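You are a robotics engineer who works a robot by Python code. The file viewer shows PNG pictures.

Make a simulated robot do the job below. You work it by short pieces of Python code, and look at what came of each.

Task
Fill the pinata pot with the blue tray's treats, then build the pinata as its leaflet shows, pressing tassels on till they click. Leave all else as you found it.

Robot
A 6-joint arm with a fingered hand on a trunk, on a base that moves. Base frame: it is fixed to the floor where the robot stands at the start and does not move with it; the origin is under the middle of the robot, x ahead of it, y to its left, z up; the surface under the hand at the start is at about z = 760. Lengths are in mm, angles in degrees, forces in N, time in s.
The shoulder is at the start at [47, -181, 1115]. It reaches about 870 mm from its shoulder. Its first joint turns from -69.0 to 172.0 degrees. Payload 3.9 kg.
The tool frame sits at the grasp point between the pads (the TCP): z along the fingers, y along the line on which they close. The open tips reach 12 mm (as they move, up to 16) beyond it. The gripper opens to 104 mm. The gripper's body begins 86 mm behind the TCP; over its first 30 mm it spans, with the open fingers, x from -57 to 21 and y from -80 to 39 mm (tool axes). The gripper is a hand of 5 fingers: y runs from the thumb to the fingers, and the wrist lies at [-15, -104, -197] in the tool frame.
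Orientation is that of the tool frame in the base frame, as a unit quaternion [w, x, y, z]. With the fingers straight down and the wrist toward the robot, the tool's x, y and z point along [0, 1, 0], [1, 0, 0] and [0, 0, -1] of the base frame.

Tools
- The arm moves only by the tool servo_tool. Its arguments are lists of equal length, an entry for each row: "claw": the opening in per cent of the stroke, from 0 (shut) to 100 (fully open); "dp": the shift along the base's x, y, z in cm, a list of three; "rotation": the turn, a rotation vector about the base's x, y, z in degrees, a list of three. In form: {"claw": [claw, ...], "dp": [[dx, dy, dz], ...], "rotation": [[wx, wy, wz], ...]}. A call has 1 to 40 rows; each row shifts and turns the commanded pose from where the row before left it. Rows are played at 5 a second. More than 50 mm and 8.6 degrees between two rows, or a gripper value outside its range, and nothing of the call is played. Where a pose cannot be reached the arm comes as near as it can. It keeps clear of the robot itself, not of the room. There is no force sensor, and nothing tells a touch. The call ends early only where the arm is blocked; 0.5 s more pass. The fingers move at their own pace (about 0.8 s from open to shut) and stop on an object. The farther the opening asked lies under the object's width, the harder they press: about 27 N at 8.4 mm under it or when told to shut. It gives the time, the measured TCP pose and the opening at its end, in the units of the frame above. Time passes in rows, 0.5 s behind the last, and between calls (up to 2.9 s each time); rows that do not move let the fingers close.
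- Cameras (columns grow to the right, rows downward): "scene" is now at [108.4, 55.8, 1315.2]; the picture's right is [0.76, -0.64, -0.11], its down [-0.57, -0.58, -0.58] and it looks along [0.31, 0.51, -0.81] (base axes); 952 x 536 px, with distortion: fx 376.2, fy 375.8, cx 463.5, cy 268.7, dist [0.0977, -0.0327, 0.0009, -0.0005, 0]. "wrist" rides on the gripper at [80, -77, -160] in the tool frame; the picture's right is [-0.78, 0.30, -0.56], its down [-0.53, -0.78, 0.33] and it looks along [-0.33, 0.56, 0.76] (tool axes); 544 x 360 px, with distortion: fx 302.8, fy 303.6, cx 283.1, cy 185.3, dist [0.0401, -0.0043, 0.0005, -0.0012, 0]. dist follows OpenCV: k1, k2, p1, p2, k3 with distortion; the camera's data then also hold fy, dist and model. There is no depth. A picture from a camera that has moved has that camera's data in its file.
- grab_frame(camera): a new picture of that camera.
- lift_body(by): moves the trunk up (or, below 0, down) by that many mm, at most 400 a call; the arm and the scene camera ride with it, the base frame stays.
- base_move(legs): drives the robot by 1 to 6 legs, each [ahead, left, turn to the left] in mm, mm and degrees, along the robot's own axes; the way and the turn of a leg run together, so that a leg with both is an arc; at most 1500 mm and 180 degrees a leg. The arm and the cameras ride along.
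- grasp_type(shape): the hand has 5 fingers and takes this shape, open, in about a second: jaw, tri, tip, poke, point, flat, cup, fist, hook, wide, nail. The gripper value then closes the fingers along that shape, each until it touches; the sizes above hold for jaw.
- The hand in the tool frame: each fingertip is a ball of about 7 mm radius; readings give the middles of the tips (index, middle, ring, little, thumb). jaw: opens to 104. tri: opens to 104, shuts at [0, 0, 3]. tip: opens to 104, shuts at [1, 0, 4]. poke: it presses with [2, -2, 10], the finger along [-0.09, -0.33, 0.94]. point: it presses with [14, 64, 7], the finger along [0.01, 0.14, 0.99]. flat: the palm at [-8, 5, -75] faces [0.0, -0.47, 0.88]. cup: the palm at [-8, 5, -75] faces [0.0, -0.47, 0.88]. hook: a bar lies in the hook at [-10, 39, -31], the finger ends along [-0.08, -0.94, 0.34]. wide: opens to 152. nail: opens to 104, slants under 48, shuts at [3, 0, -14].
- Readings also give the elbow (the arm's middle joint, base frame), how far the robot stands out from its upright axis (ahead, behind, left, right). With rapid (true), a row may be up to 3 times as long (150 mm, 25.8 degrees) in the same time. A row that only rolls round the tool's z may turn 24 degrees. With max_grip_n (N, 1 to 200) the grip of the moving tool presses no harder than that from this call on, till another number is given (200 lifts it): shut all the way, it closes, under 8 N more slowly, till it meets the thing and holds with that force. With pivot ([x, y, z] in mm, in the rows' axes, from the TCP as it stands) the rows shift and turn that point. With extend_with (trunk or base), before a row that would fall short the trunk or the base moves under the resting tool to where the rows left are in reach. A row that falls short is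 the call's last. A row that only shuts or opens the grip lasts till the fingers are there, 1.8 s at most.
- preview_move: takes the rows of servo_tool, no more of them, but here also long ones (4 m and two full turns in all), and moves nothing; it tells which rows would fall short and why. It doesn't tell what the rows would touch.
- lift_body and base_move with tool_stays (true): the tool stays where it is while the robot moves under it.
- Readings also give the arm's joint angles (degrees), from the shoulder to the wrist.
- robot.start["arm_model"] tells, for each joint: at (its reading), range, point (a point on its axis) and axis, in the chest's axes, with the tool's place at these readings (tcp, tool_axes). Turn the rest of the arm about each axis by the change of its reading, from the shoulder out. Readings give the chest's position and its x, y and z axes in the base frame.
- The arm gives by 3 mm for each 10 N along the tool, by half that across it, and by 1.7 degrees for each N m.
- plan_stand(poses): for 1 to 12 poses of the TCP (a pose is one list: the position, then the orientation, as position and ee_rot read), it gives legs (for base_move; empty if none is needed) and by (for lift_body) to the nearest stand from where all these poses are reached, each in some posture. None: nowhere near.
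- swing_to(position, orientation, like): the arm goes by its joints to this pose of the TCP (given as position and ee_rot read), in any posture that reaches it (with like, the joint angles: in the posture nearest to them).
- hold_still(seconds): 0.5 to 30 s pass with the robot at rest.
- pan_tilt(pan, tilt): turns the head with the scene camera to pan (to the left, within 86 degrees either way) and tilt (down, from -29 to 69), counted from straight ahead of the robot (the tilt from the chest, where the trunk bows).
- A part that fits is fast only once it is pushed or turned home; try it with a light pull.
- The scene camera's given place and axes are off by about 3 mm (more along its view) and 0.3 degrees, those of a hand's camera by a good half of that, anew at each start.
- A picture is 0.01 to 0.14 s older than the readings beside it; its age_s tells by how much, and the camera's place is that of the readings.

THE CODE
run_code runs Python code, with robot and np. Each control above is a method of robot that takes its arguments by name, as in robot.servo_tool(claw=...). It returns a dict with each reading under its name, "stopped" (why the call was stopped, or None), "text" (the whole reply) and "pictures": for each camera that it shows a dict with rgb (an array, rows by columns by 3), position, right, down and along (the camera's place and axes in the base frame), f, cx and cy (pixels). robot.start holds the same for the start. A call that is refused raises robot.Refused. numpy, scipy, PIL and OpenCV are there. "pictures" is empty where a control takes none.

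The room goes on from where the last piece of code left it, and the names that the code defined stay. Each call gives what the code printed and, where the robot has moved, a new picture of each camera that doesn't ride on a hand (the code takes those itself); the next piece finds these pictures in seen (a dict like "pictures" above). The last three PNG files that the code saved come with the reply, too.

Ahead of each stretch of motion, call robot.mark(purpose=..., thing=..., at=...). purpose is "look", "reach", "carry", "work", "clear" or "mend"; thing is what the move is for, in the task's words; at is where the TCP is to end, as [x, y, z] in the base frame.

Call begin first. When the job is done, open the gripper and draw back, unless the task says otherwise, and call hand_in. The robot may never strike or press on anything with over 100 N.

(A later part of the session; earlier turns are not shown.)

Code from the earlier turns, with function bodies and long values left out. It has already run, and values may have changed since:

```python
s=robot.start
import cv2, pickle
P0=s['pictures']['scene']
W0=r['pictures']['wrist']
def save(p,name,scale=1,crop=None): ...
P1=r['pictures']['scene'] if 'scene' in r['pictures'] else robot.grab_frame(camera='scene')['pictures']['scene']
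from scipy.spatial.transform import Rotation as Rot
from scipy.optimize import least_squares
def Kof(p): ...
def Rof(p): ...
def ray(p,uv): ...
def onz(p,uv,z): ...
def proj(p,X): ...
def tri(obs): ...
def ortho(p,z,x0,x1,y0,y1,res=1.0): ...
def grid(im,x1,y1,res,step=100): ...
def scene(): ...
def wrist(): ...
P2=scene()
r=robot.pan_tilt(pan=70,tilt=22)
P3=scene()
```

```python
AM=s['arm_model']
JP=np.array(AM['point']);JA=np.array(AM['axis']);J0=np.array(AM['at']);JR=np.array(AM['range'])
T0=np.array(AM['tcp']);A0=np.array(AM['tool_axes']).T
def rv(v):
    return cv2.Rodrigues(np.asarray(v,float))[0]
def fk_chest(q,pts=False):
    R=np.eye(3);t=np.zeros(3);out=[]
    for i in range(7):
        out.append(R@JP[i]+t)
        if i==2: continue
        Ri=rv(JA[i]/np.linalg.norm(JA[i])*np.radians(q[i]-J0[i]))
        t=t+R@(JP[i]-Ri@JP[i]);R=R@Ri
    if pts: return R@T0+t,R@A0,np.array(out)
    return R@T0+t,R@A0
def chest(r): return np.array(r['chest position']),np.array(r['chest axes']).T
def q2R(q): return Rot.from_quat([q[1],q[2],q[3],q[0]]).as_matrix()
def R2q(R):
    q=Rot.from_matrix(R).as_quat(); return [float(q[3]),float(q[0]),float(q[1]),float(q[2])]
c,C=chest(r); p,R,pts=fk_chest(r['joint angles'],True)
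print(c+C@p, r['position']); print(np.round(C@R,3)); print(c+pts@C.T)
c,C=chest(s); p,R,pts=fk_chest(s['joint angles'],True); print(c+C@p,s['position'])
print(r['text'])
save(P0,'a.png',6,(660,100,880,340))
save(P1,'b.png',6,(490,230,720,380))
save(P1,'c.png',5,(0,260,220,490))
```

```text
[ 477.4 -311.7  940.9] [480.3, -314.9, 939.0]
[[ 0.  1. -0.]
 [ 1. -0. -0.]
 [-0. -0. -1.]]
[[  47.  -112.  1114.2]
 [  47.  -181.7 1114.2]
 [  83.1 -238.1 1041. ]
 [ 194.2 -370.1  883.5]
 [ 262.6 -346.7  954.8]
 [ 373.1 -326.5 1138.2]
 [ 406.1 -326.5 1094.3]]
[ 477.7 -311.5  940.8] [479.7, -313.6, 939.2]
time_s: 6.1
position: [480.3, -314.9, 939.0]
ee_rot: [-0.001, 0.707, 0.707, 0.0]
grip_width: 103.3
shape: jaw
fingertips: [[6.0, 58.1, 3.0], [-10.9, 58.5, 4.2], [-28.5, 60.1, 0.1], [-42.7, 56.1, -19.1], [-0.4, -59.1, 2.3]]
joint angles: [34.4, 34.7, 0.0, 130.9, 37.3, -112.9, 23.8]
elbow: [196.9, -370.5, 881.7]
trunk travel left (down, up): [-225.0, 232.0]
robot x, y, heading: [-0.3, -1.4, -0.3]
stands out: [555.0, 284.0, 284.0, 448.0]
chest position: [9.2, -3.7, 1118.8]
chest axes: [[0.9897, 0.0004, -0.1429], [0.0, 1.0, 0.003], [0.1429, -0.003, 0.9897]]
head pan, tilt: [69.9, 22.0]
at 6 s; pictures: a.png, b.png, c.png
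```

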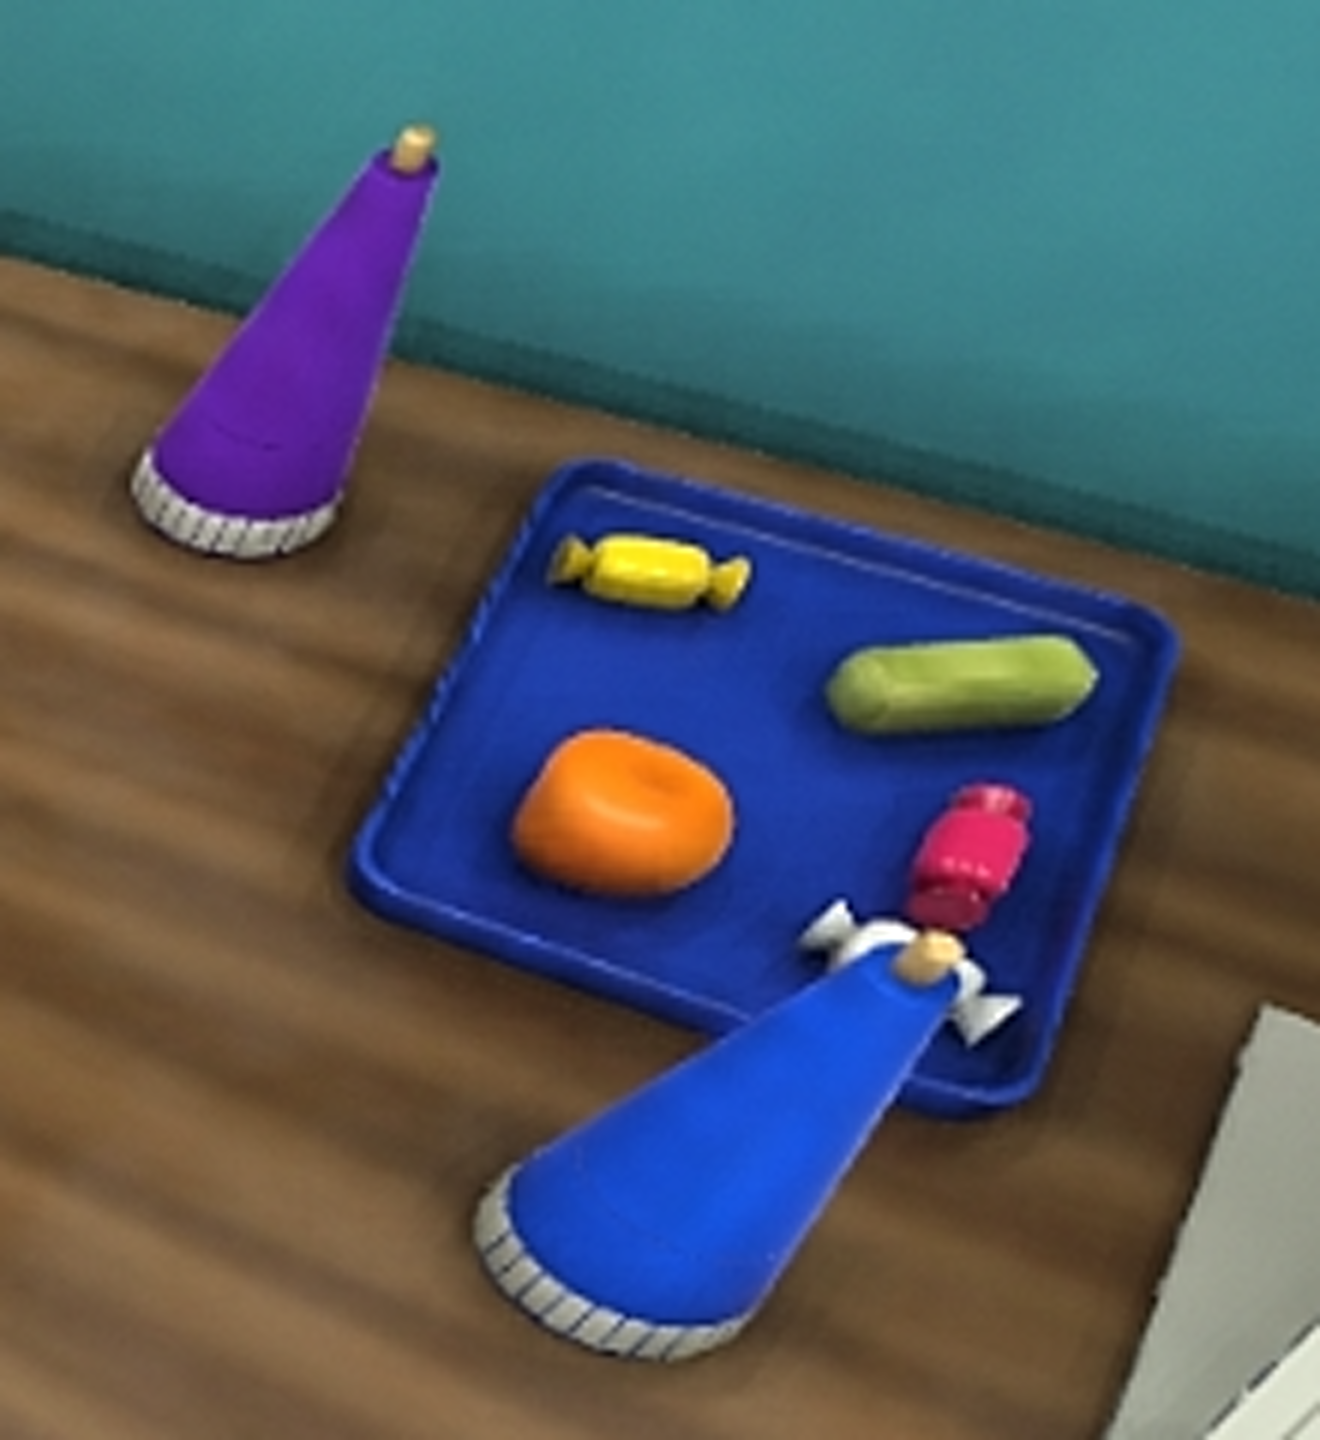

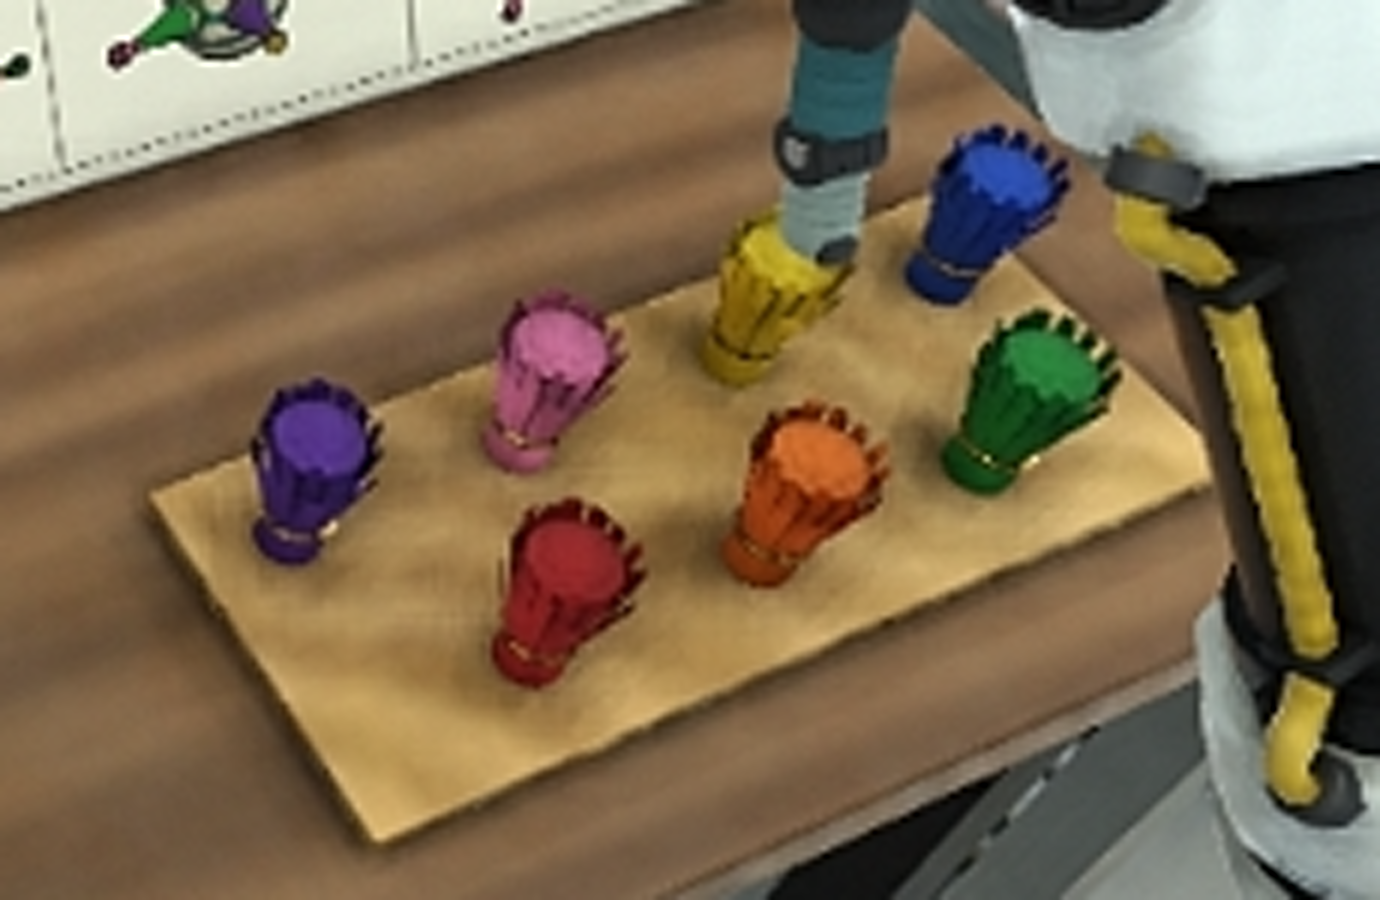

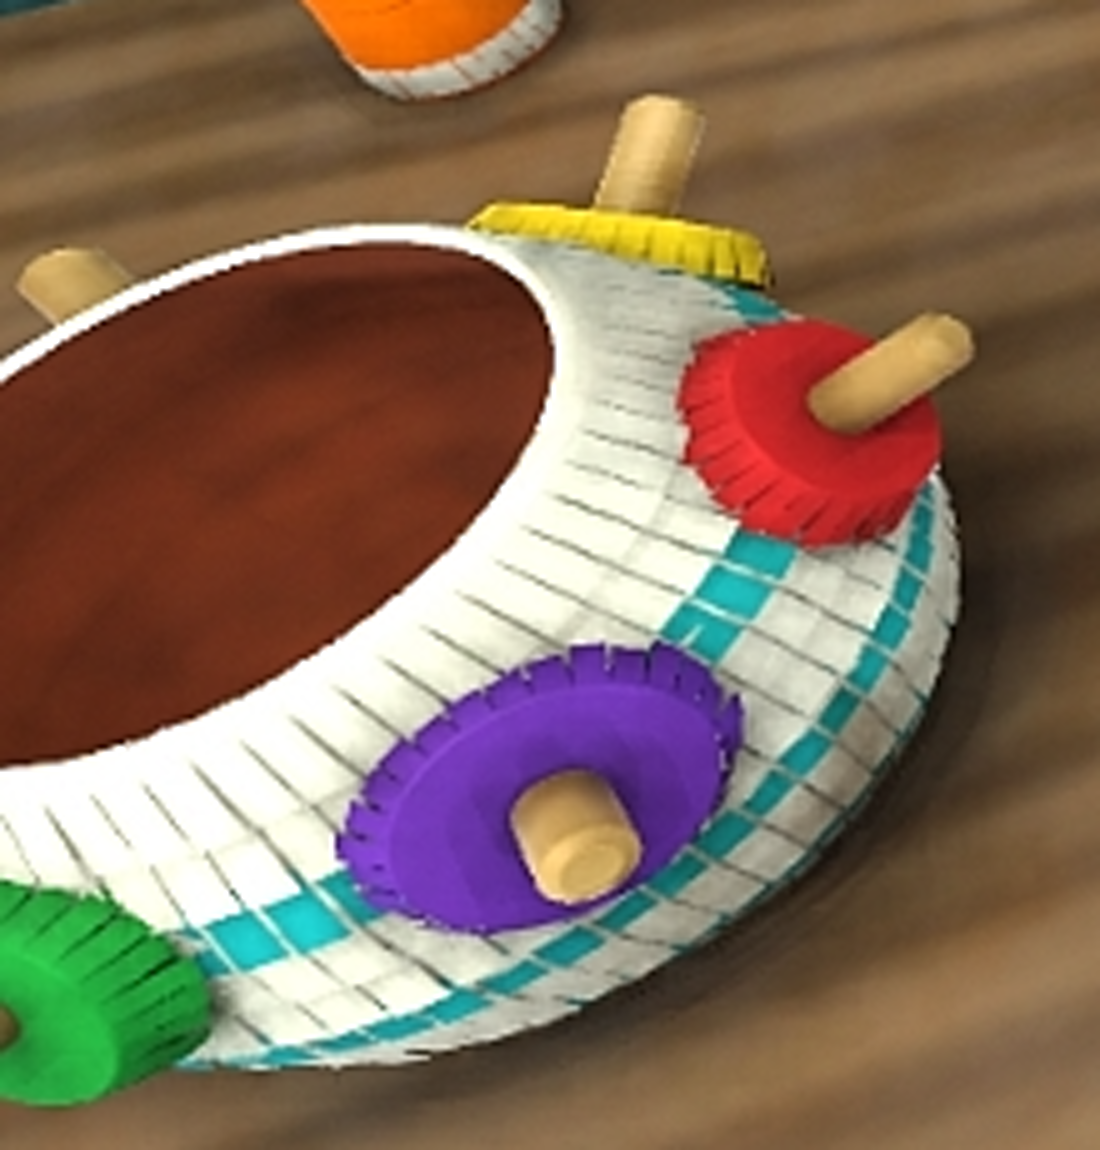

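```python
def z2p(uv,scale,o=(0,0)): return (np.array(uv,float)+.5)/scale-.5+np.array(o[:2])
print('board corner',tri([(P1,z2p((150,497),6,(490,230))),(W0,z2p((231,648),3))]))
print('leaf BL',tri([(P1,z2p((262,1332),6,(390,60))),(W0,z2p((6,178),3))]))
print('leaf BR',tri([(P1,z2p((1362,998),6,(390,60))),(W0,z2p((1005,645),3))]))
print('leaf TR',tri([(P1,z2p((1362,55),6,(390,60))),(W0,z2p((1512,100),3))]))
for n,a,b in [('purple',(320,437),(322,737)),('pink',(560,345),(611,802)),('red',(575,558),(400,1008))]:
    print(n,tri([(P1,z2p(a,6,(490,230))),(W0,z2p(b,3))]))
# pot pegs
tips0={'green':(282,678),'purple':(550,805),'red':(858,682),'yellow':(833,458),'blue':(572,368),'orange':(320,466)}
base0={'green':(350,675),'purple':(553,775),'red':(785,681)}
tips1={'purple':(590,862),'red':(950,338),'yellow':(668,106),'blue':(55,268)}
base1={'purple':(558,812),'red':(838,405)}
tips3={'green':(1150,889),'purple':(1323,1037),'red':(1548,1016),'yellow':(1513,849),'blue':(1330,751),'orange':(1180,772)}
def potmodel(x,k,L):
    cx,cy,zc,az,el=x[:5]; a=np.radians(az+60*k);e=np.radians(el)
    return np.array([cx,cy,zc])+L*np.array([np.cos(a)*np.cos(e),np.sin(a)*np.cos(e),np.sin(e)])
KS={'purple':0,'red':1,'yellow':2,'blue':3,'orange':4,'green':5}
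def res(x):
    o=[]
    for P,D,sc,cr,L in [(P0,tips0,4,(380,50),x[5]),(P0,base0,4,(380,50),x[6]),(P1,tips1,5,(0,260),x[5]),(P1,base1,5,(0,260),x[6]),(P3,tips3,2,(0,0),x[5])]:
        for n,uv in D.items(): o+=list(proj(P,potmodel(x,KS[n],L))-z2p(uv,sc,cr))
    return o
f=least_squares(res,[450,400,840,225,30,135,100]); print(f.x,np.array(f.fun))
# cones: tip with vertical axis
for n,b,t in [('blue',(592,32),[(P0,z2p((938,948),6,(660,100))),(P1,z2p((736,470),2))]),('purple',(775,240),[(P0,z2p((418,135),6,(660,100))),(P1,z2p((482,355),2))])]:
    print(n,tri(t))
```

```text
board corner (array([ 478.5, -198.1,  768.3]), [array([-0.6, -0.5]), array([0.2, 1.4])])
leaf BL (array([572.2, -69.1, 770.6]), [array([-0.6, -1.1]), array([-0.5,  2.5])])
leaf BR (array([ 665.3, -491.9,  748.7]), [array([ 0.6, -0. ]), array([-0.5, -0.5])])
leaf TR (array([ 776.5, -438.6, 1030.7]), [array([ 0.3, -0.1]), array([-0.4, -0.3])])
purple (array([ 457. , -233.3,  818.6]), [array([-0.2, -0.1]), array([0.1, 0.5])])
pink (array([ 476.9, -312.3,  814.7]), [array([-0., -0.]), array([0., 0.])])
red (array([ 408.2, -285. ,  819.2]), [array([0., 0.]), array([-0., -0.])])
[455.8 396.5 792.6 222.8  27.9 148.4 116.2] [-0.9 -0.7 -0.5  0.5 -1.1 -0.2  0.2 -0.3  0.3  0.4 -0.3 -0.2 -1.3  0.2 -0.5 -0.3 -1.3 -0.2 -1.2 -1.6 -2.4 -0.8 -0.6 -0.2  1.2 -1.   1.  -2.2  0.8
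 -0.5 -1.3  1.2 -0.7  2.6  0.3  0.6 -0.2  0.   0.5  1.  -0.4 -0.1]
blue (array([625.1,  31.6, 855.4]), [array([ 0. , -0.1]), array([0. , 0.1])])
purple (array([813.4, 252. , 861.5]), [array([-0.2,  0.6]), array([-0.3, -0.5])])
at 6 s; pictures: none, as the robot has not moved
```

```python
IDX=[0,1,3,4,5,6]
JAn=np.array([a/np.linalg.norm(a) if np.linalg.norm(a)>0 else a for a in JA])
WT=np.array([-15,-104,-197.])
def fkJ(q):
    R=np.eye(3);t=np.zeros(3);P=[];A=[]
    for i in range(7):
        P.append(R@JP[i]+t);A.append(R@JAn[i])
        if i==2: continue
        Ri=rv(JAn[i]*np.radians(q[i]-J0[i]))
        t=t+R@(JP[i]-Ri@JP[i]);R=R@Ri
    return R@T0+t,R@A0,np.array(P),np.array(A)
def logR(R): return cv2.Rodrigues(np.asarray(R,float))[0].ravel()
def ik_chest(p,R,q0,it=40):
    q=np.array(q0,float)
    for k in range(it):
        pp,RR,P,A=fkJ(q); e=np.r_[p-pp,200*logR(R@RR.T)]
        if np.linalg.norm(e)<0.05: break
        J=np.array([np.r_[np.cross(A[i],pp-P[i]),200*A[i]] for i in IDX]).T
        dq=np.linalg.solve(J.T@J+np.eye(6)*(1+0.05*np.linalg.norm(e)**2*0.1),J.T@e)
        dq*=min(1,0.5/np.abs(dq).max())
        q[IDX]+=np.degrees(dq); q[3]=np.clip(q[3],-1,160)
    return q,np.linalg.norm(e)
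def Rz(a): return rv([0,0,np.radians(a)])
def Ry(a): return rv([0,np.radians(a),0])
def Rx(a): return rv([np.radians(a),0,0])
RD=np.array([[0,1,0],[1,0,0],[0,0,-1.]]).T
def down(yaw,tilt=0,side=0): return Rz(yaw)@Ry(-tilt)@Rx(side)@RD
def chest_at(b,dz=0,pitch=8.2,cx=9.5):
    Rb=Rz(b[2]); return np.array([b[0],b[1],0])+Rb@np.array([cx,-2,1118.8+dz]),Rb@Ry(-pitch)
def margin(q): return min(min(q[i]-JR[i,0],JR[i,1]-q[i]) for i in IDX)
def wrap(a): return (np.asarray(a)+180)%360-180
def ik(p,R,ch,q0=None):
    c,C=ch; pc=C.T@(np.asarray(p,float)-c); Rc=C.T@R
    q,e=ik_chest(pc,Rc,J0 if q0 is None else q0)
    return q,e
print(np.round(chest_at((0,0,0))[1].T,3))
def pose7(p,R): return [float(v) for v in p]+R2q(R)
poses=[pose7((815,138,777),down(13)),pose7((822,63,779),down(55)),pose7((765,35,777),down(-80)),pose7((715,25,777),down(0)),pose7((450,395,900),down(13))]
for ps in (poses,[poses[i] for i in (0,1,3,4)]):
    o=robot.plan_stand(poses=ps); print(o)
```

```text
[[ 1.   0.   0.1]
 [ 0.   1.   0. ]
 [-0.1  0.   1. ]]
{'stopped': None, 'text': 'legs: [[0.0, -150.0, 0.0], [0.0, 0.0, 60.0]]\nby: -100.0', 'legs': [[0.0, -150.0, 0.0], [0.0, 0.0, 60.0]], 'by': -100.0, 'pictures': {}}
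{'stopped': None, 'text': 'legs: [[0.0, -150.0, 0.0], [0.0, 0.0, 60.0]]\nby: -100.0', 'legs': [[0.0, -150.0, 0.0], [0.0, 0.0, 60.0]], 'by': -100.0, 'pictures': {}}
at 6 s; pictures: scene
```

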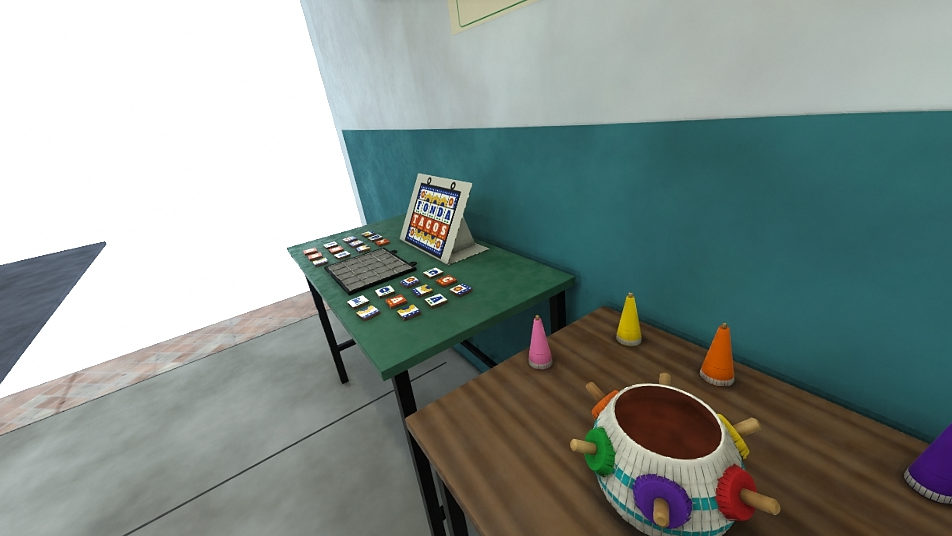

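```python
TA=12.8
def uv2xy(u,v): return (Rz(TA)@np.array([u,v,0.]))[:2]
def xy2uv(p): return (Rz(-TA)@np.array([p[0],p[1],0.]))[:2]
G={'yel':((815,138,777),down(13)),'grn':((822,63,779),down(55)),'pnk':((765,35,777),down(-80)),'pnk2':((765,35,777),down(100)),'wht':((715,25,777),down(0)),'pot':((450,395,900),down(50)),'pot2':((450,395,980),down(50)),'lid':((420,-22,800),down(20))}
for u,v,h in [(0,0,60),(0,100,60),(0,150,60),(0,100,45),(0,200,45),(0,200,30),(0,100,75),(0,200,60)]:
  for dz in (0,):
    b=(*uv2xy(u,v),h); ch=chest_at(b,dz)
    print(u,v,h,dz)
    for n,(p,R) in G.items():
        q,e=ik(p,R,ch,[50,30,0,70,20,-80,20]); pts=fk_chest(q,True)[2]@ch[1].T+ch[0]
        print('   ',n,q.round(0),round(e,1),round(margin(q)),pts[3].round(0))
```

```text
0 0 60 0
    yel [ 18.  44.   0.  67.  20. -67.  33.] 0.0 48 [447. -51. 928.]
    grn [ 12.  62.   0.  59.  72. -60. -26.] 0.0 55 [ 473. -126.  990.]
    pnk [  31.   38.    0.   49.   -6. -109.  109.] 0.0 6 [450.  10. 942.]
    pnk2 [ 23.  62.   0.  44.  86. -87. -79.] 0.0 28 [ 486. -104. 1009.]
    wht [-20.  61.   0. 108.  34. -78.  73.] 91.3 36 [ 428. -197.  962.]
    pot [  27.  -11.    0.  107.  -18. -104.    3.] 0.0 11 [230. 165. 877.]
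    pot2 [  38.  -11.    0.  106.  -18. -115.    2.] 0.0 0 [253. 203. 922.]
    lid [-69.  27.   0. 159. -12. -72.  65.] 113.7 -15 [ 191. -335.  956.]
0 100 60 0
    yel [  3.  59.   0.  69.  38. -59.  35.] 0.0 56 [436. -41. 967.]
    grn [-113.  119.    0.    7.  230.  -61.  -73.] 30.5 -66 [ 482.   33. 1056.]
    pnk [  20.   50.    0.   53.    7. -105.  107.] 0.0 10 [439.  31. 951.]
    pnk2 [  61.   59.    0.   -1.   52.  -99. -112.] 62.3 -3 [ 488.   53. 1096.]
    wht [-35.  71.   0. 109.  48. -67.  76.] 226.6 31 [ 416. -128. 1015.]
    pot [  18.    5.    0.  125.   -1. -114.    8.] 0.0 1 [267. 182. 842.]
    pot2 [  31.    5.    0.  124.   -1. -127.    7.] 0.0 -12 [298. 236. 890.]
    lid [-99.  61.   0. 148. -48. -77. 126.] 120.1 -33 [ 325. -237. 1099.]
0 150 60 0
    yel [ -5.  67.   0.  67.  48. -52.  34.] 0.0 61 [428. -24. 997.]
    grn [ 54.  62.   0.   3.  60. -72. -71.] 32.5 1 [ 475.   82. 1080.]
    pnk [  15.   55.    0.   52.   14. -101.  106.] 0.0 14 [432.  50. 963.]
    pnk2 [  27.   66.    0.   29.   86. -106.  -99.] 114.9 9 [ 459.   32. 1035.]
    wht [-41.  74.   0. 107.  53. -59.  74.] 272.4 25 [ 408.  -84. 1032.]
    pot [  10.   21.    0.  134.   15. -114.   21.] 0.0 1 [311. 146. 842.]
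    pot2 [  25.   21.    0.  134.   20. -129.   22.] 0.0 -14 [348. 205. 885.]
    lid [-117.   76.    0.  138.  -60.  -85.  153.] 150.2 -51 [ 381. -138. 1124.]
0 100 45 0
    yel [ 35.  32.   0.  52.  14. -64.  14.] 0.0 50 [414.  33. 942.]
    grn [ 56.  42.   0.  18.  48. -67. -58.] 35.2 16 [ 461.   10. 1047.]
    pnk [ 47.  27.   0.  28. -21. -94. 101.] 0.0 21 [429.  79. 983.]
    pnk2 [  50.   45.    0.   28.   58. -102.  -98.] 82.7 13 [ 456.   -9. 1028.]
    wht [ -8.  56.   0.  95.  27. -70.  54.] 0.0 45 [ 355. -168.  941.]
    pot [  24.  -22.    0.  111.  -19. -105.  -11.] 0.0 1 [187. 226. 883.]
    pot2 [  36.  -22.    0.  110.  -20. -117.  -10.] 0.0 -2 [221. 257. 927.]
    lid [-68.  53.   0. 159.   3. -75.  70.] 155.5 -15 [ 213. -295.  999.]
0 200 45 0
    yel [ 34.  41.   0.  47.  26. -60.   6.] 0.0 45 [404.  78. 962.]
    grn [ 67.  47.   0.  -0.  46. -72. -77.] 84.0 -2 [ 447.   90. 1099.]
    pnk [ 50.  36.   0.  18. -19. -84.  96.] 0.0 16 [ 425.  136. 1009.]
    pnk2 [  47.   50.    0.   28.   58. -110. -109.] 132.5 5 [ 432.   56. 1031.]
    wht [-48.  95.   0.  91.  49. -31.  79.] 43.5 18 [ 378. -104. 1128.]
    pot [  18.   -3.    0.  126.    0. -116.   -4.] 0.0 -1 [228. 237. 844.]
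    pot2 [  32.   -3.    0.  126.    0. -129.   -4.] 0.0 -14 [271. 280. 893.]
    lid [-82.  62.   0. 145. -37. -67. 106.] 176.3 -16 [ 221. -206. 1053.]
0 200 30 0
    yel [ 48.  21.   0.  37.  12. -59.  -1.] 8.8 35 [383.  98. 980.]
    grn [ 48.  31.   0.  39.  45. -80. -57.] 89.8 35 [391.  40. 996.]
    pnk [ 65.  18.   0.  -1. -31. -76.  99.] 44.4 -3 [ 405.  131. 1062.]
    pnk2 [  67.   31.    0.    7.   37. -101. -115.] 131.8 5 [ 416.   54. 1083.]
    wht [ 18.  36.   0.  78.  19. -72.  23.] 0.0 43 [310. -32. 899.]
    pot [  23.  -28.    0.  112.  -17. -108.  -23.] 0.0 -5 [163. 288. 894.]
    pot2 [  35.  -28.    0.  111.  -18. -119.  -21.] 0.0 -5 [203. 308. 935.]
    lid [-50.  52.   0. 153.  24. -65.  39.] 207.4 -9 [ 119. -221.  955.]
0 100 75 0
    yel [-59.  96.   0.  82.  73. -24.  69.] 197.9 7 [ 493.   53. 1123.]
    grn [-39.  85.   0.  26. 151. -53. -66.] 0.0 13 [ 485.   21. 1085.]
    pnk [-29.  75.   0.  73.  60. -96. 140.] 82.1 19 [ 471.   10. 1034.]
    pnk2 [  -0.   76.    0.    9.  115.  -94. -101.] 79.1 7 [ 484.   53. 1049.]
    wht [-79.  69.   0. 113.  15. -52. 124.] 320.5 -13 [ 438.  -80. 1060.]
    pot [-27.  97.   0. 142.  48. -68.  87.] 48.7 2 [ 492.   51. 1156.]
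    pot2 [ -7.  99.   0. 143.  67. -77.  81.] 47.1 1 [ 487.   39. 1177.]
    lid [-125.   55.    0.  133.  -74.  -67.  165.] 122.4 -59 [ 376. -152. 1188.]
0 200 60 0
    yel [-64. 103.   0.  65.  92. -12.  48.] 0.0 2 [ 454.   54. 1145.]
    grn [ 38.  65.   0.  12.  74. -77. -68.] 109.7 10 [ 456.  100. 1052.]
    pnk [ 12.  59.   0.  47.  18. -95. 104.] 0.0 20 [425.  79. 977.]
    pnk2 [  16.   70.    0.   32.   97. -106.  -98.] 143.1 9 [ 442.   54. 1036.]
    wht [-46.  75.   0. 103.  60. -50.  68.] 311.4 20 [ 398.  -39. 1042.]
    pot [-20.  82.   0. 143.  44. -72.  66.] 9.4 1 [ 429.   -1. 1078.]
    pot2 [  1.  79.   0. 144.  60. -87.  62.] 31.2 0 [ 436.   17. 1072.]
    lid [-141.   94.    0.  128.  -66.  -99.  175.] 181.9 -75 [ 420.  -21. 1088.]
at 6 s; pictures: none, as the robot has not moved
```

```python
def skew(a): return np.array([[0,-a[2],a[1]],[a[2],0,-a[0]],[-a[1],a[0],0]])
KK=[skew(a) for a in JAn]; KK2=[k@k for k in KK]
def fkB(Q):
    N=len(Q);R=np.tile(np.eye(3),(N,1,1));t=np.zeros((N,3));P=np.zeros((N,7,3));A=np.zeros((N,7,3));Rs=[]
    for i in range(7):
        P[:,i]=R@JP[i]+t;A[:,i]=R@JAn[i]
        if i!=2:
            th=np.radians(Q[:,i]-J0[i]);Ri=np.eye(3)+np.sin(th)[:,None,None]*KK[i]+(1-np.cos(th))[:,None,None]*KK2[i]
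            t=t+np.einsum('nij,nj->ni',R,JP[i]-Ri@JP[i]);R=R@Ri
    return R@T0+t,R@A0,P,A
def logB(R): return Rot.from_matrix(R).as_rotvec()
def ikB(p,R,Q,it=45):
    Q=np.array(Q,float)
    for k in range(it):
        pp,RR,P,A=fkB(Q); e=np.c_[p-pp,200*logB(R@RR.transpose(0,2,1))]
        n=np.linalg.norm(e,axis=1)
        if n.max()<0.1: break
        J=np.concatenate([np.cross(A[:,IDX],pp[:,None]-P[:,IDX]),200*A[:,IDX]],2)
        H=J@J.transpose(0,2,1)+np.eye(6)*(2+0.1*n**2)[:,None,None]
        dq=np.linalg.solve(H,(J@e[:,:,None]))[:,:,0]
        Q[:,IDX]+=np.degrees(dq); Q=np.clip(Q,JR[:,0],JR[:,1])
    return Q,n
def marginB(Q): return np.minimum(Q-JR[:,0],JR[:,1]-Q)[:,IDX].min(1)
SEEDS=np.array([[35,25,0,80,a,-80,b] for a,b in [(0,0),(20,110),(20,-110),(80,-60),(-60,60),(100,60)]],float)
def ikS(ps,Rs,ch,seeds=SEEDS):
    c,C=ch; ps=np.asarray(ps,float);Rs=np.asarray(Rs);n=len(ps);m=len(seeds)
    pc=np.repeat((ps-c)@C,m,0);Rc=np.repeat(C.T@Rs,m,0)
    Q,e=ikB(pc,Rc,np.tile(seeds,(n,1)))
    sc=np.where(e<1.5,marginB(Q),-e).reshape(n,m);k=sc.argmax(1)
    return Q.reshape(n,m,7)[np.arange(n),k],sc[np.arange(n),k]
names=list(G);ps=[G[n][0] for n in names];Rs=[G[n][1] for n in names]
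print(names)
for h in (30,45,60,75):
  for v in (-50,50,150,250):
    b=(*uv2xy(0,v),h); Q,m=ikS(ps,Rs,chest_at(b,0)); print(h,v,m.round(0))
```

```text
['yel', 'grn', 'pnk', 'pnk2', 'wht', 'pot', 'pot2', 'lid']
30 -50 [ -16.  -32.  -45.  -30.   24. -301. -292.  -47.]
30 50 [  -3.  -22.  -24.  -58.   36. -223. -216.  -39.]
30 150 [  -3.  -38.  -21.  -79.   40. -116. -111.  -83.]
30 250 [ -20.  -64.  -26.  -98.   47.    1.  -57. -145.]
45 -50 [  38.   40.   -4.   -5.   29. -114. -109.  -46.]
45 50 [ 49.  28.  20. -33.  37. -42. -38. -75.]
45 150 [  49.  -28.   24.  -46.   46.    4.  -45. -101.]
45 250 [  37.  -43.  -39.  -82.  -21.   -4.  -81. -194.]
60 -50 [ 46.  53.   6.  30.  37.   8.   6. -94.]
60 50 [  51.   51.    7.   -7.  -48.    5.  -34. -135.]
60 150 [  61.   -7.   14.  -28. -142.    1.  -77. -230.]
60 250 [  51.  -38.   27.  -75.  -82.  -41.  -49. -298.]
75 -50 [  42.  -11.    1.   -3. -138.    7.  -22. -139.]
75 50 [ -31.  -47.  -12.   -5. -137.    5.  -46. -233.]
75 150 [ -79.  -14.  -18.  -38. -126.  -55.  -49. -318.]
75 250 [ -48.  -52.  -50.  -75.  -91. -111. -122. -260.]
at 6 s; pictures: none, as the robot has not moved
```

```python
import itertools,time
G={'yel':((815,138,777),down(13,8)),'grn':((822,63,779),down(55,8)),'pnk':((765,35,777),down(-80,0,0)),'pnk2':((765,35,777),Ry(-15)@down(-80)),'wht':((715,25,777),down(0,8)),'man':((715,95,785),down(20,10)),
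 'pot':((450,395,900),down(50,25)),'pot2':((450,395,980),down(50,25)),'mid':((620,260,990),down(35,20)),'up':((715,25,930),down(0,15))}
names=list(G);ps=[G[n][0] for n in names];Rs=[G[n][1] for n in names]
print(names);t=time.time();out=[]
for dz in (0,70,140):
 for h in (40,47,54,61):
  for u in (0,40):
   for v in (-50,25,100,175):
    b=(*uv2xy(u,v),h); Q,m=ikS(ps,Rs,chest_at(b,dz)); out.append((np.sort(m)[0],dz,h,u,v,m.round(0)))
out.sort(key=lambda a:-a[0])
for o in out[:15]: print(o[1:])
print(time.time()-t)
```

```text
['yel', 'grn', 'pnk', 'pnk2', 'wht', 'man', 'pot', 'pot2', 'mid', 'up']
(140, 61, 0, -50, array([ 39.,  29., -21.,  30.,  48.,  54.,   6.,   3.,  33., -10.]))
(140, 54, 0, 25, array([ 37., -24., -23.,  28.,  50.,  55.,   4.,   0.,  30., -11.]))
(140, 47, 0, 100, array([ 26., -33., -27.,  16.,  55.,  59.,   4.,   0.,  28.,  33.]))
(140, 40, 40, 175, array([ 41., -33., -18.,  35.,  52.,  56.,   1., -33.,  20., -18.]))
(70, 40, 0, 175, array([ 38., -40., -20.,  31.,  58.,  60.,   5.,   2.,  24., -18.]))
(0, 61, 0, -50, array([ 52.,  67.,   6.,   7.,  -9.,  39.,   1.,   1.,  19., -41.]))
(140, 61, 40, -50, array([ 54.,  58.,  21.,  21.,  41.,  47., -10., -46.,  27., -29.]))
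(0, 40, 0, 175, array([ 53., -51.,  -3.,  27.,  51.,  51.,   3.,   1.,  22., -50.]))
(70, 47, 0, 100, array([ 50., -25.,  -4.,  29.,  50.,  54.,   1., -17.,  23., -53.]))
(140, 54, 0, -50, array([ 27.,  -7., -22.,   9.,  52.,  49., -18., -53.,  29.,  39.]))
(70, 61, 0, -50, array([ 58.,  56.,  19.,  17.,  43.,  49.,   3.,   1.,  29., -55.]))
(70, 54, 0, 25, array([ 56.,  41.,  22.,  22.,  45.,  50.,   0., -18.,  25., -61.]))
(140, 40, 0, 175, array([-13., -64., -37., -39.,  61.,  59.,   8.,   5.,  28.,  48.]))
(0, 47, 0, 100, array([ 57.,  34.,  19.,  18.,  42.,  44., -15., -24.,  22., -65.]))
(140, 47, 0, 175, array([ 20., -63., -28.,  10.,  49.,  53.,  19.,  11.,  25., -67.]))
9.416267395019531
at 6 s; pictures: none, as the robot has not moved
```

```python
def seg(a,b,r0,r1=None,n=None):
    a=np.array(a,float);b=np.array(b,float);r1=r0 if r1 is None else r1
    n=n or max(2,int(np.linalg.norm(b-a)/(0.7*min(r0,r1)+2))+1);t=np.linspace(0,1,n)[:,None]
    return np.c_[a+(b-a)*t,r0+(r1-r0)*t]
def hand_sph(w=104):
    h=w/2+7
    S=[seg((0,-h,2),(0,-h*0.7-22,-40),8,11),seg((0,-h*0.7-22,-40),(-2,-58,-100),12,20)]
    for x,z in ((6,3),(-11,4),(-28,0),(-43,-19)):
        S+= [seg((x,h,z),(x,h*0.75+18,z-35),8,10),seg((x,h*0.75+18,z-35),(x,25,-85),10,13)]
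    for x in (2,-18,-38): S+=[seg((x,20,-95),(x*0.5-8,-50,-135),20,24)]
    S+=[seg((-15,-55,-135),(-15,-104,-197),36,45),np.array([[80,-77,-160,26.],[88,-90,-178,26]]),seg((70,-85,-170),(10,-75,-160),14)]
    return np.vstack(S)
def arm_sph(q,ch):
    c,C=ch;p,R,P,A=fkB(np.array([q],float));P=P[0]@C.T+c;A=A[0]@C.T
    S,E,W=P[1],P[3],P[5];F=W+A[5]*(-62)
    return np.vstack([seg(S,E,60,58),seg(E,E+(F-E)*0.45,58,50),seg(E+(F-E)*0.45,F,42),seg(F-A[5]*15,W,46),seg(W-A[6]*50,W+A[6]*20,46)])
def tool2base(S,p,R): return np.c_[S[:,:3]@R.T+p,S[:,3]]
def draw_sph(P,S,scale=2,col=(255,0,0),im=None):
    im=cv2.resize(P['rgb'],None,fx=scale,fy=scale,interpolation=cv2.INTER_CUBIC) if im is None else im
    for s_ in S:
        d=(s_[:3]-P['position'])@P['along']
        if d<30: continue
        uv=(proj(P,s_[:3])+.5)*scale-.5
        if np.abs(uv).max()<5000: cv2.circle(im,(int(uv[0]),int(uv[1])),int(s_[3]*P['f']/d*scale),col,1)
    return im
S=np.vstack([arm_sph(r['joint angles'],chest(r)),tool2base(hand_sph(),np.array(r['position']),q2R(r['ee_rot']))])
save(draw_sph(P1,S),'a.png',1,(1000,100,1904,1072)); save(draw_sph(P2,S),'b.png',1,(0,450,1200,1072))
save(draw_sph(W0,tool2base(hand_sph(),np.array(s['position']),q2R(s['ee_rot']))),'c.png')
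```

```text
at 6 s; pictures: a.png, b.png, c.png
```

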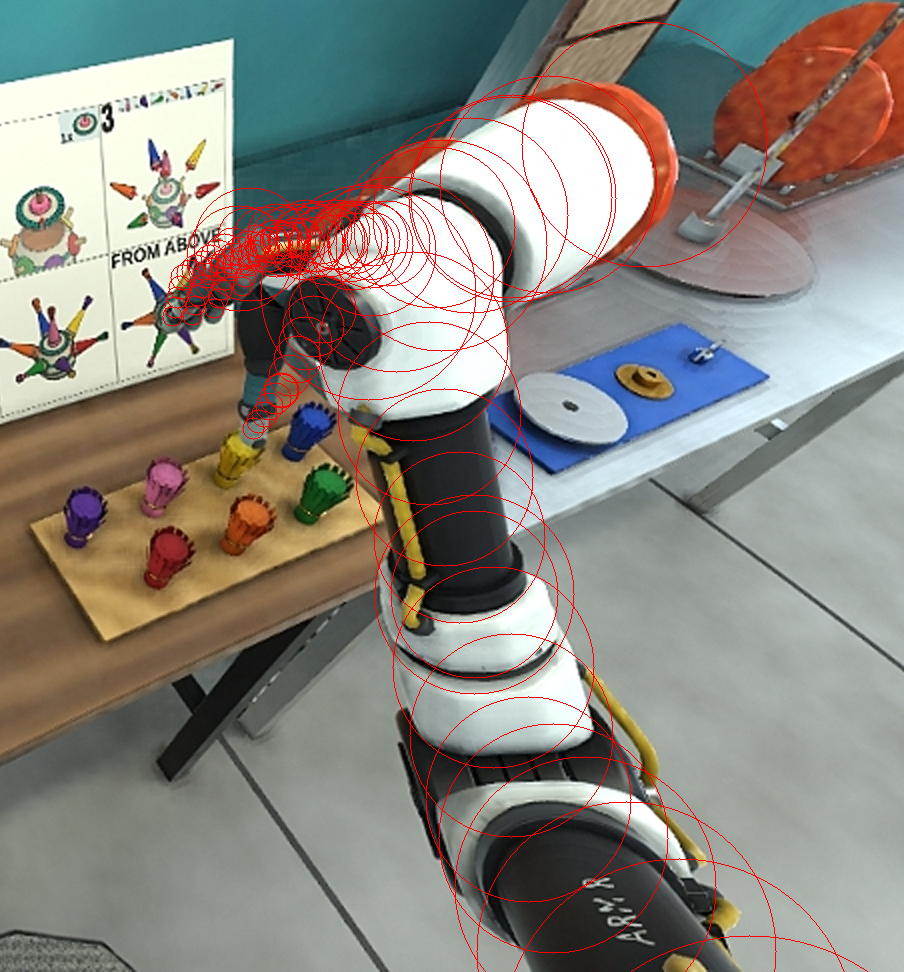

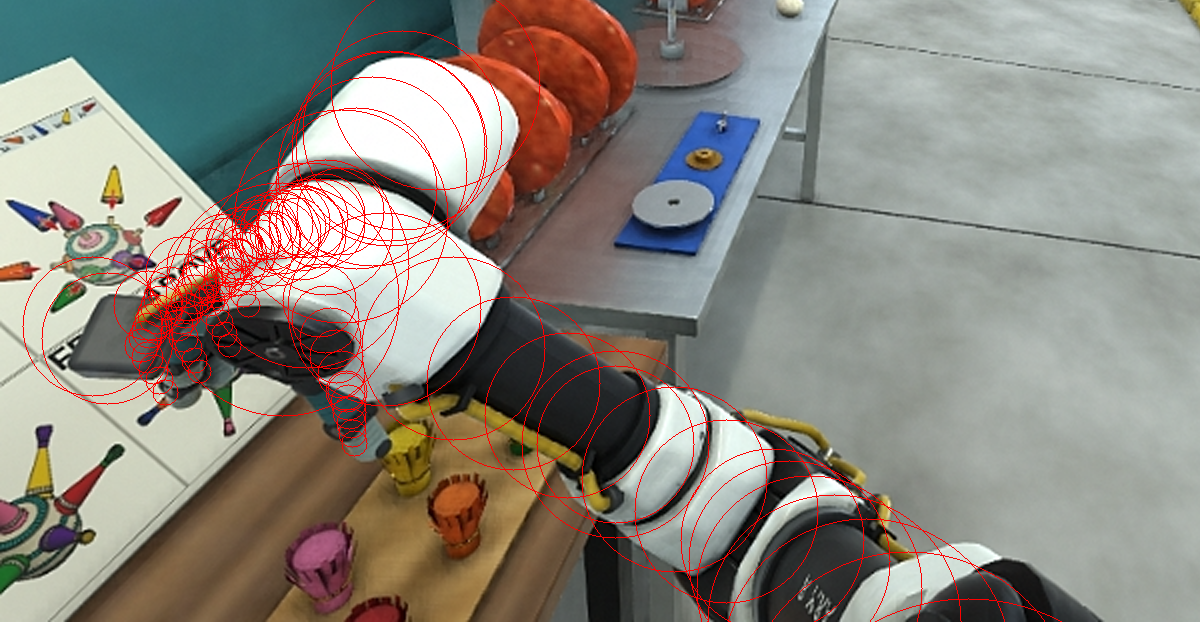

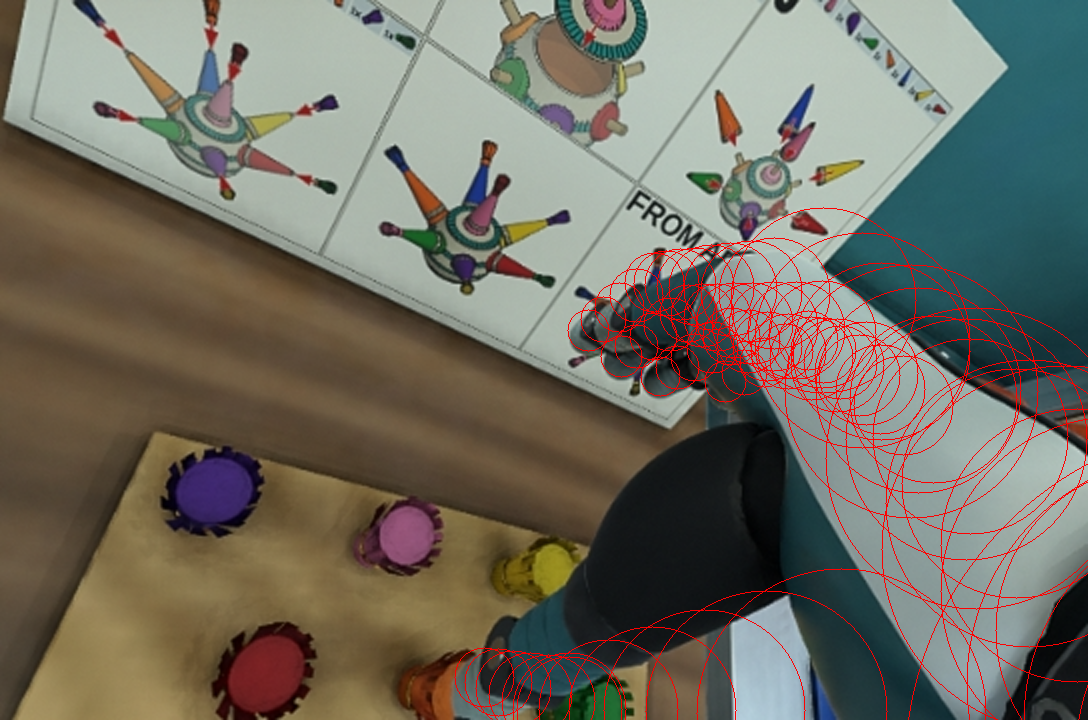

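```python
def hand_sph(w=104):
    h=w/2+7
    S=[seg((0,-h,2),(0,-h*0.7-10,-38),8,11),seg((0,-h*0.7-10,-38),(2,-28,-85),12,18)]
    for x,z in ((6,3),(-11,4),(-28,0),(-43,-19)):
        S+= [seg((x,h,z),(x,h*0.65+24,z-35),8,10),seg((x,h*0.65+24,z-35),(x,25,-85),10,13)]
    for x in (2,-18,-38): S+=[seg((x,20,-95),(x*0.5-8,-50,-135),20,24)]
    S+=[seg((-15,-55,-135),(-15,-104,-197),36,42),np.array([[80,-77,-160,26.],[86,-87,-174,24]]),seg((70,-85,-170),(10,-75,-160),14)]
    return np.vstack(S)
def onplane(p,uv,X0,n):
    d=ray(p,uv);o=np.array(p['position']);return o+d*(((np.array(X0)-o)@n)/(d@n))
BL=onz(P1,z2p((262,1332),6,(390,60)),760);BR=onz(P1,z2p((1362,998),6,(390,60)),760);e=(BR-BL)/np.linalg.norm(BR-BL)
TL=onplane(P1,z2p((28,300),6,(390,60)),BL,e);TR=onplane(P1,z2p((1362,55),6,(390,60)),BR,e);print(BL,BR,TL,TR)
def dirv(az,el): a,e=np.radians([az,el]);return np.array([np.cos(a)*np.cos(e),np.sin(a)*np.cos(e),np.sin(e)])
def cone_sph(b,a): b=np.array(b,float);a=np.array(a,float);return seg(b+a*12,b+a*120,26,6,12)
OB={}
OB['leaflet']=np.vstack([seg(BL+(TL-BL)*t,BR+(TR-BR)*t,5,n=30) for t in np.linspace(0,1,22)])
POT=np.array([445,390,835.])
OB['pot']=np.array([[*POT,103]])
OB['pegs']=np.vstack([seg(POT+dirv(223+60*k,30)*90,POT+dirv(223+60*k,30)*135,10) for k in range(6)])
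CONES={'blue':(590,31),'purple':(776,238),'orange':(722,515),'yellow':(668,695),'pink':(440,723)}
for n,c in CONES.items(): OB['cone_'+n]=cone_sph((*c,760),(0,0,1))
OB['lid']=np.vstack([seg((420,-22,770),(420,-22,815),10)])
OB['tassels']=np.vstack([seg((500,-235,790),(535,-475,790),30),seg((410,-285,790),(450,-450,790),30)])
def clear(S,skip=(),table=True):
    out={}
    for n,O in OB.items():
        if n in skip: continue
        out[n]=(np.linalg.norm(S[:,None,:3]-O[None,:,:3],axis=2)-S[:,None,3]-O[None,:,3]).min()
    U=S[:,:3]@Rz(TA)
    out['wall']=(897-U[:,0]-S[:,3]).min()
    if table:
        du=np.maximum(262-U[:,0],0);out['table']=(np.hypot(du,np.maximum(U[:,2]-760,0))-S[:,3]).min()
    return out
def worst(d): n=min(d,key=d.get);return n,round(float(d[n]))
# sweep test of the first base move
q=r['joint angles'];p0=np.array(r['position']);R0=q2R(r['ee_rot'])
S=np.vstack([arm_sph(q,chest(r)),tool2base(hand_sph(),p0,R0)])
for dz in (70,100,140):
    print(dz,[worst(clear(tool2base(S,np.array([0,25*t,dz]),Rz(54*t)))) for t in np.linspace(0,1,8)])
T={'yel':[((815,138,777),down(y,t)) for y in (5,13,20) for t in (0,10)],'grn':[((822,63,779),down(y,t)) for y in (45,55) for t in (0,10)],
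 'pnk':[((765,35,777),Ry(-t)@down(y)) for y in (-80,-70) for t in (0,15)],'wht':[((715,25,777),down(0,t)) for t in (0,10)],'man':[((715,95,785),down(y,5)) for y in (-20,20)],
 'pot':[((445,390,900),down(y,t)) for y in (20,50,80) for t in (10,25)],'pot2':[((445,390,980),down(y,t)) for y in (20,50,80) for t in (10,25,40)],'up':[((715,25,900),down(0,t)) for t in (0,15)]}
def evalT(T,ch,w=50,skip=(),full=False):
    ps=[p for n in T for p,R in T[n]];Rs=[R for n in T for p,R in T[n]];Q,m=ikS(ps,Rs,ch);H=hand_sph(w);o={};i=0
    for n in T:
        best=None
        for j,(p,R) in enumerate(T[n]):
            sc=m[i];cl=None
            if sc>0:
                cl=worst({**clear(tool2base(H,np.array(p),R),skip,table=False),**{'arm_'+k:v-15 for k,v in clear(arm_sph(Q[i],ch)).items()}});sc=min(sc,cl[1])
            if best is None or sc>best[0]: best=(round(float(sc)),j,cl,Q[i].round(0))
            i+=1
        o[n]=best
    return o
out=[]
for dz in (70,110,150):
 for h,v in [(40,150),(47,75),(47,125),(54,0),(54,50),(61,-75),(61,-25)]:
  for u in (0,30):
    o=evalT(T,chest_at((*uv2xy(u,v),h),dz),skip=('pot',));out.append((min(b[0] for b in o.values()),dz,h,u,v,[b[:2] for b in o.values()]))
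out.sort(key=lambda a:-a[0]);print(list(T))
for o in out[:10]: print(o)
```

```text
[577.7 -70.6 760. ] [ 655.1 -481.4  760. ] [ 727.5  -42.4 1017.6] [ 800.8 -453.9 1019.6]
70 [('tassels', 178), ('leaflet', 138), ('leaflet', 101), ('leaflet', 72), ('leaflet', 68), ('lid', 124), ('lid', 89), ('lid', 71)]
100 [('leaflet', 196), ('leaflet', 153), ('leaflet', 117), ('leaflet', 88), ('leaflet', 81), ('leaflet', 136), ('lid', 116), ('lid', 101)]
140 [('leaflet', 216), ('leaflet', 173), ('leaflet', 137), ('leaflet', 108), ('leaflet', 102), ('leaflet', 151), ('lid', 153), ('lid', 141)]
['yel', 'grn', 'pnk', 'wht', 'man', 'pot', 'pot2', 'up']
(-4, 150, 61, 0, -25, [(23, 1), (-2, 0), (35, 3), (-4, 0), (42, 0), (27, 5), (27, 7), (8, 1)])
(-5, 70, 40, 30, 150, [(23, 1), (-5, 0), (33, 3), (6, 0), (39, 0), (15, 5), (9, 7), (7, 0)])
(-6, 70, 47, 0, 75, [(23, 1), (-6, 0), (31, 3), (2, 0), (37, 0), (22, 5), (18, 7), (7, 0)])
(-7, 110, 47, 0, 75, [(23, 1), (-7, 1), (38, 3), (4, 0), (43, 0), (22, 5), (20, 7), (8, 1)])
(-9, 110, 47, 30, 75, [(23, 1), (-9, 2), (32, 3), (0, 0), (40, 0), (17, 5), (15, 7), (8, 1)])
(-10, 150, 47, 30, 75, [(23, 1), (-10, 0), (39, 3), (2, 0), (45, 0), (18, 5), (17, 8), (8, 1)])
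(-10, 150, 61, 0, -75, [(23, 1), (-10, 2), (31, 3), (-3, 0), (42, 0), (20, 5), (22, 8), (8, 1)])
(-11, 110, 54, 0, 0, [(23, 1), (-11, 2), (32, 3), (-1, 0), (39, 0), (20, 5), (22, 8), (8, 1)])
(-14, 110, 40, 30, 150, [(23, 1), (-14, 1), (40, 3), (8, 0), (46, 0), (19, 5), (12, 7), (8, 1)])
(-15, 150, 54, 0, 0, [(23, 1), (-15, 3), (31, 3), (-1, 0), (45, 0), (20, 5), (24, 8), (8, 1)])
at 6 s; pictures: none, as the robot has not moved
```

```python
T={'yel':[((815,138,777),down(y,t)) for y in (13,) for t in (0,10)],
 'grn':[((822,63,779),down(y,t,sd)) for y in (35,45,55) for t in (0,10) for sd in (-20,-10,0,10,20)],
 'pnk':[((765,35,777),Ry(-t)@down(y)) for y in (-80,-70) for t in (0,15)],
 'wht':[((715,25,777),down(y,t,sd)) for y in (-15,0) for t in (-10,0) for sd in (-20,-10,0,10,20)],
 'pot':[((445,390,900),down(y,t)) for y in (50,80) for t in (10,25)],'pot2':[((445,390,980),down(y,t)) for y in (50,80) for t in (25,40)]}
for dz,h,u,v in [(110,47,0,75),(110,54,0,25),(150,54,20,0),(110,40,30,150),(80,54,0,0)]:
    o=evalT(T,chest_at((*uv2xy(u,v),h),dz),skip=('pot',));print(dz,h,u,v)
    for n,b in o.items(): print('   ',n,b)
```

```text
110 47 0 75
    yel (23, 1, ('wall', 23), array([ 26.,  27.,   0.,  43.,   5., -36.,  24.]))
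    grn (22, 0, ('wall', 22), array([ 26.,  32.,   0.,  42.,  14., -42., -12.]))
    pnk (38, 3, ('arm_cone_blue', 51), array([ 25.,  24.,   0.,  42., -25., -77., 114.]))
    wht (38, 10, ('arm_cone_blue', 38), array([ 12.,  31.,   0.,  66.,  -1., -77.,  30.]))
    pot (22, 3, ('pegs', 32), array([ -0.,  -1.,   0., 117.,  30., -70., -29.]))
    pot2 (20, 2, ('pegs', 82), array([  7.,  -1.,   0., 124.,  28., -83., -21.]))
110 54 0 25
    yel (23, 1, ('wall', 23), array([ 19.,  31.,   0.,  50.,   3., -39.,  34.]))
    grn (22, 0, ('wall', 22), array([ 17.,  37.,   0.,  51.,  14., -46.,  -1.]))
    pnk (32, 3, ('arm_cone_blue', 39), array([ 20.,  28.,   0.,  48., -20., -83., 117.]))
    wht (32, 5, ('arm_cone_blue', 32), array([  7.,  31.,   0.,  69., -12., -83.,  55.]))
    pot (24, 3, ('pegs', 32), array([ -0.,   1.,   0., 116.,  26., -66., -23.]))
    pot2 (21, 2, ('pegs', 82), array([  7.,   1.,   0., 123.,  24., -79., -17.]))
150 54 20 0
    yel (23, 1, ('wall', 23), array([ 18.,  27.,   0.,  46.,  -5., -35.,  40.]))
    grn (22, 0, ('wall', 22), array([ 15.,  32.,   0.,  49.,   8., -42.,   3.]))
    pnk (35, 3, ('arm_cone_blue', 42), array([ 19.,  23.,   0.,  44., -24., -80., 122.]))
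    wht (34, 1, ('arm_cone_blue', 34), array([  4.,  32.,   0.,  71.,   4., -79.,  58.]))
    pot (17, 3, ('pegs', 32), array([ -2.,  -6.,   0., 110.,  22., -61., -29.]))
    pot2 (20, 3, ('pegs', 79), array([ -5.,  -3.,   0., 121.,  31., -54., -29.]))
110 40 30 150
    yel (23, 1, ('wall', 23), array([ 23.,  27.,   0.,  50.,  12., -38.,  16.]))
    grn (22, 0, ('wall', 22), array([ 25.,  32.,   0.,  46.,  19., -44., -20.]))
    pnk (40, 3, ('arm_cone_blue', 56), array([ 21.,  24.,   0.,  48., -24., -75., 109.]))
    wht (40, 10, ('arm_cone_blue', 43), array([ 10.,  31.,   0.,  69.,   1., -75.,  25.]))
    pot (19, 3, ('pegs', 32), array([ -7.,   1.,   0., 125.,  37., -75., -32.]))
    pot2 (12, 2, ('pegs', 82), array([  1.,   1.,   0., 132.,  35., -87., -23.]))
80 54 0 0
    yel (17, 0, ('wall', 17), array([ 29.,  30.,   0.,  46.,   9., -53.,  26.]))
    grn (16, 0, ('arm_cone_blue', 16), array([ 17.,  36.,   0.,  58.,  12., -52.,   1.]))
    pnk (26, 3, ('arm_cone_blue', 30), array([ 21.,  26.,   0.,  53., -21., -89., 115.]))
    wht (26, 5, ('arm_cone_blue', 27), array([  9.,  29.,   0.,  73., -13., -89.,  53.]))
    pot (19, 3, ('pegs', 32), array([  5.,  -4.,   0., 115.,  22., -71., -23.]))
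    pot2 (20, 3, ('arm_table', 59), array([  4.,   0.,   0., 124.,  29., -63., -20.]))
at 6 s; pictures: none, as the robot has not moved
```

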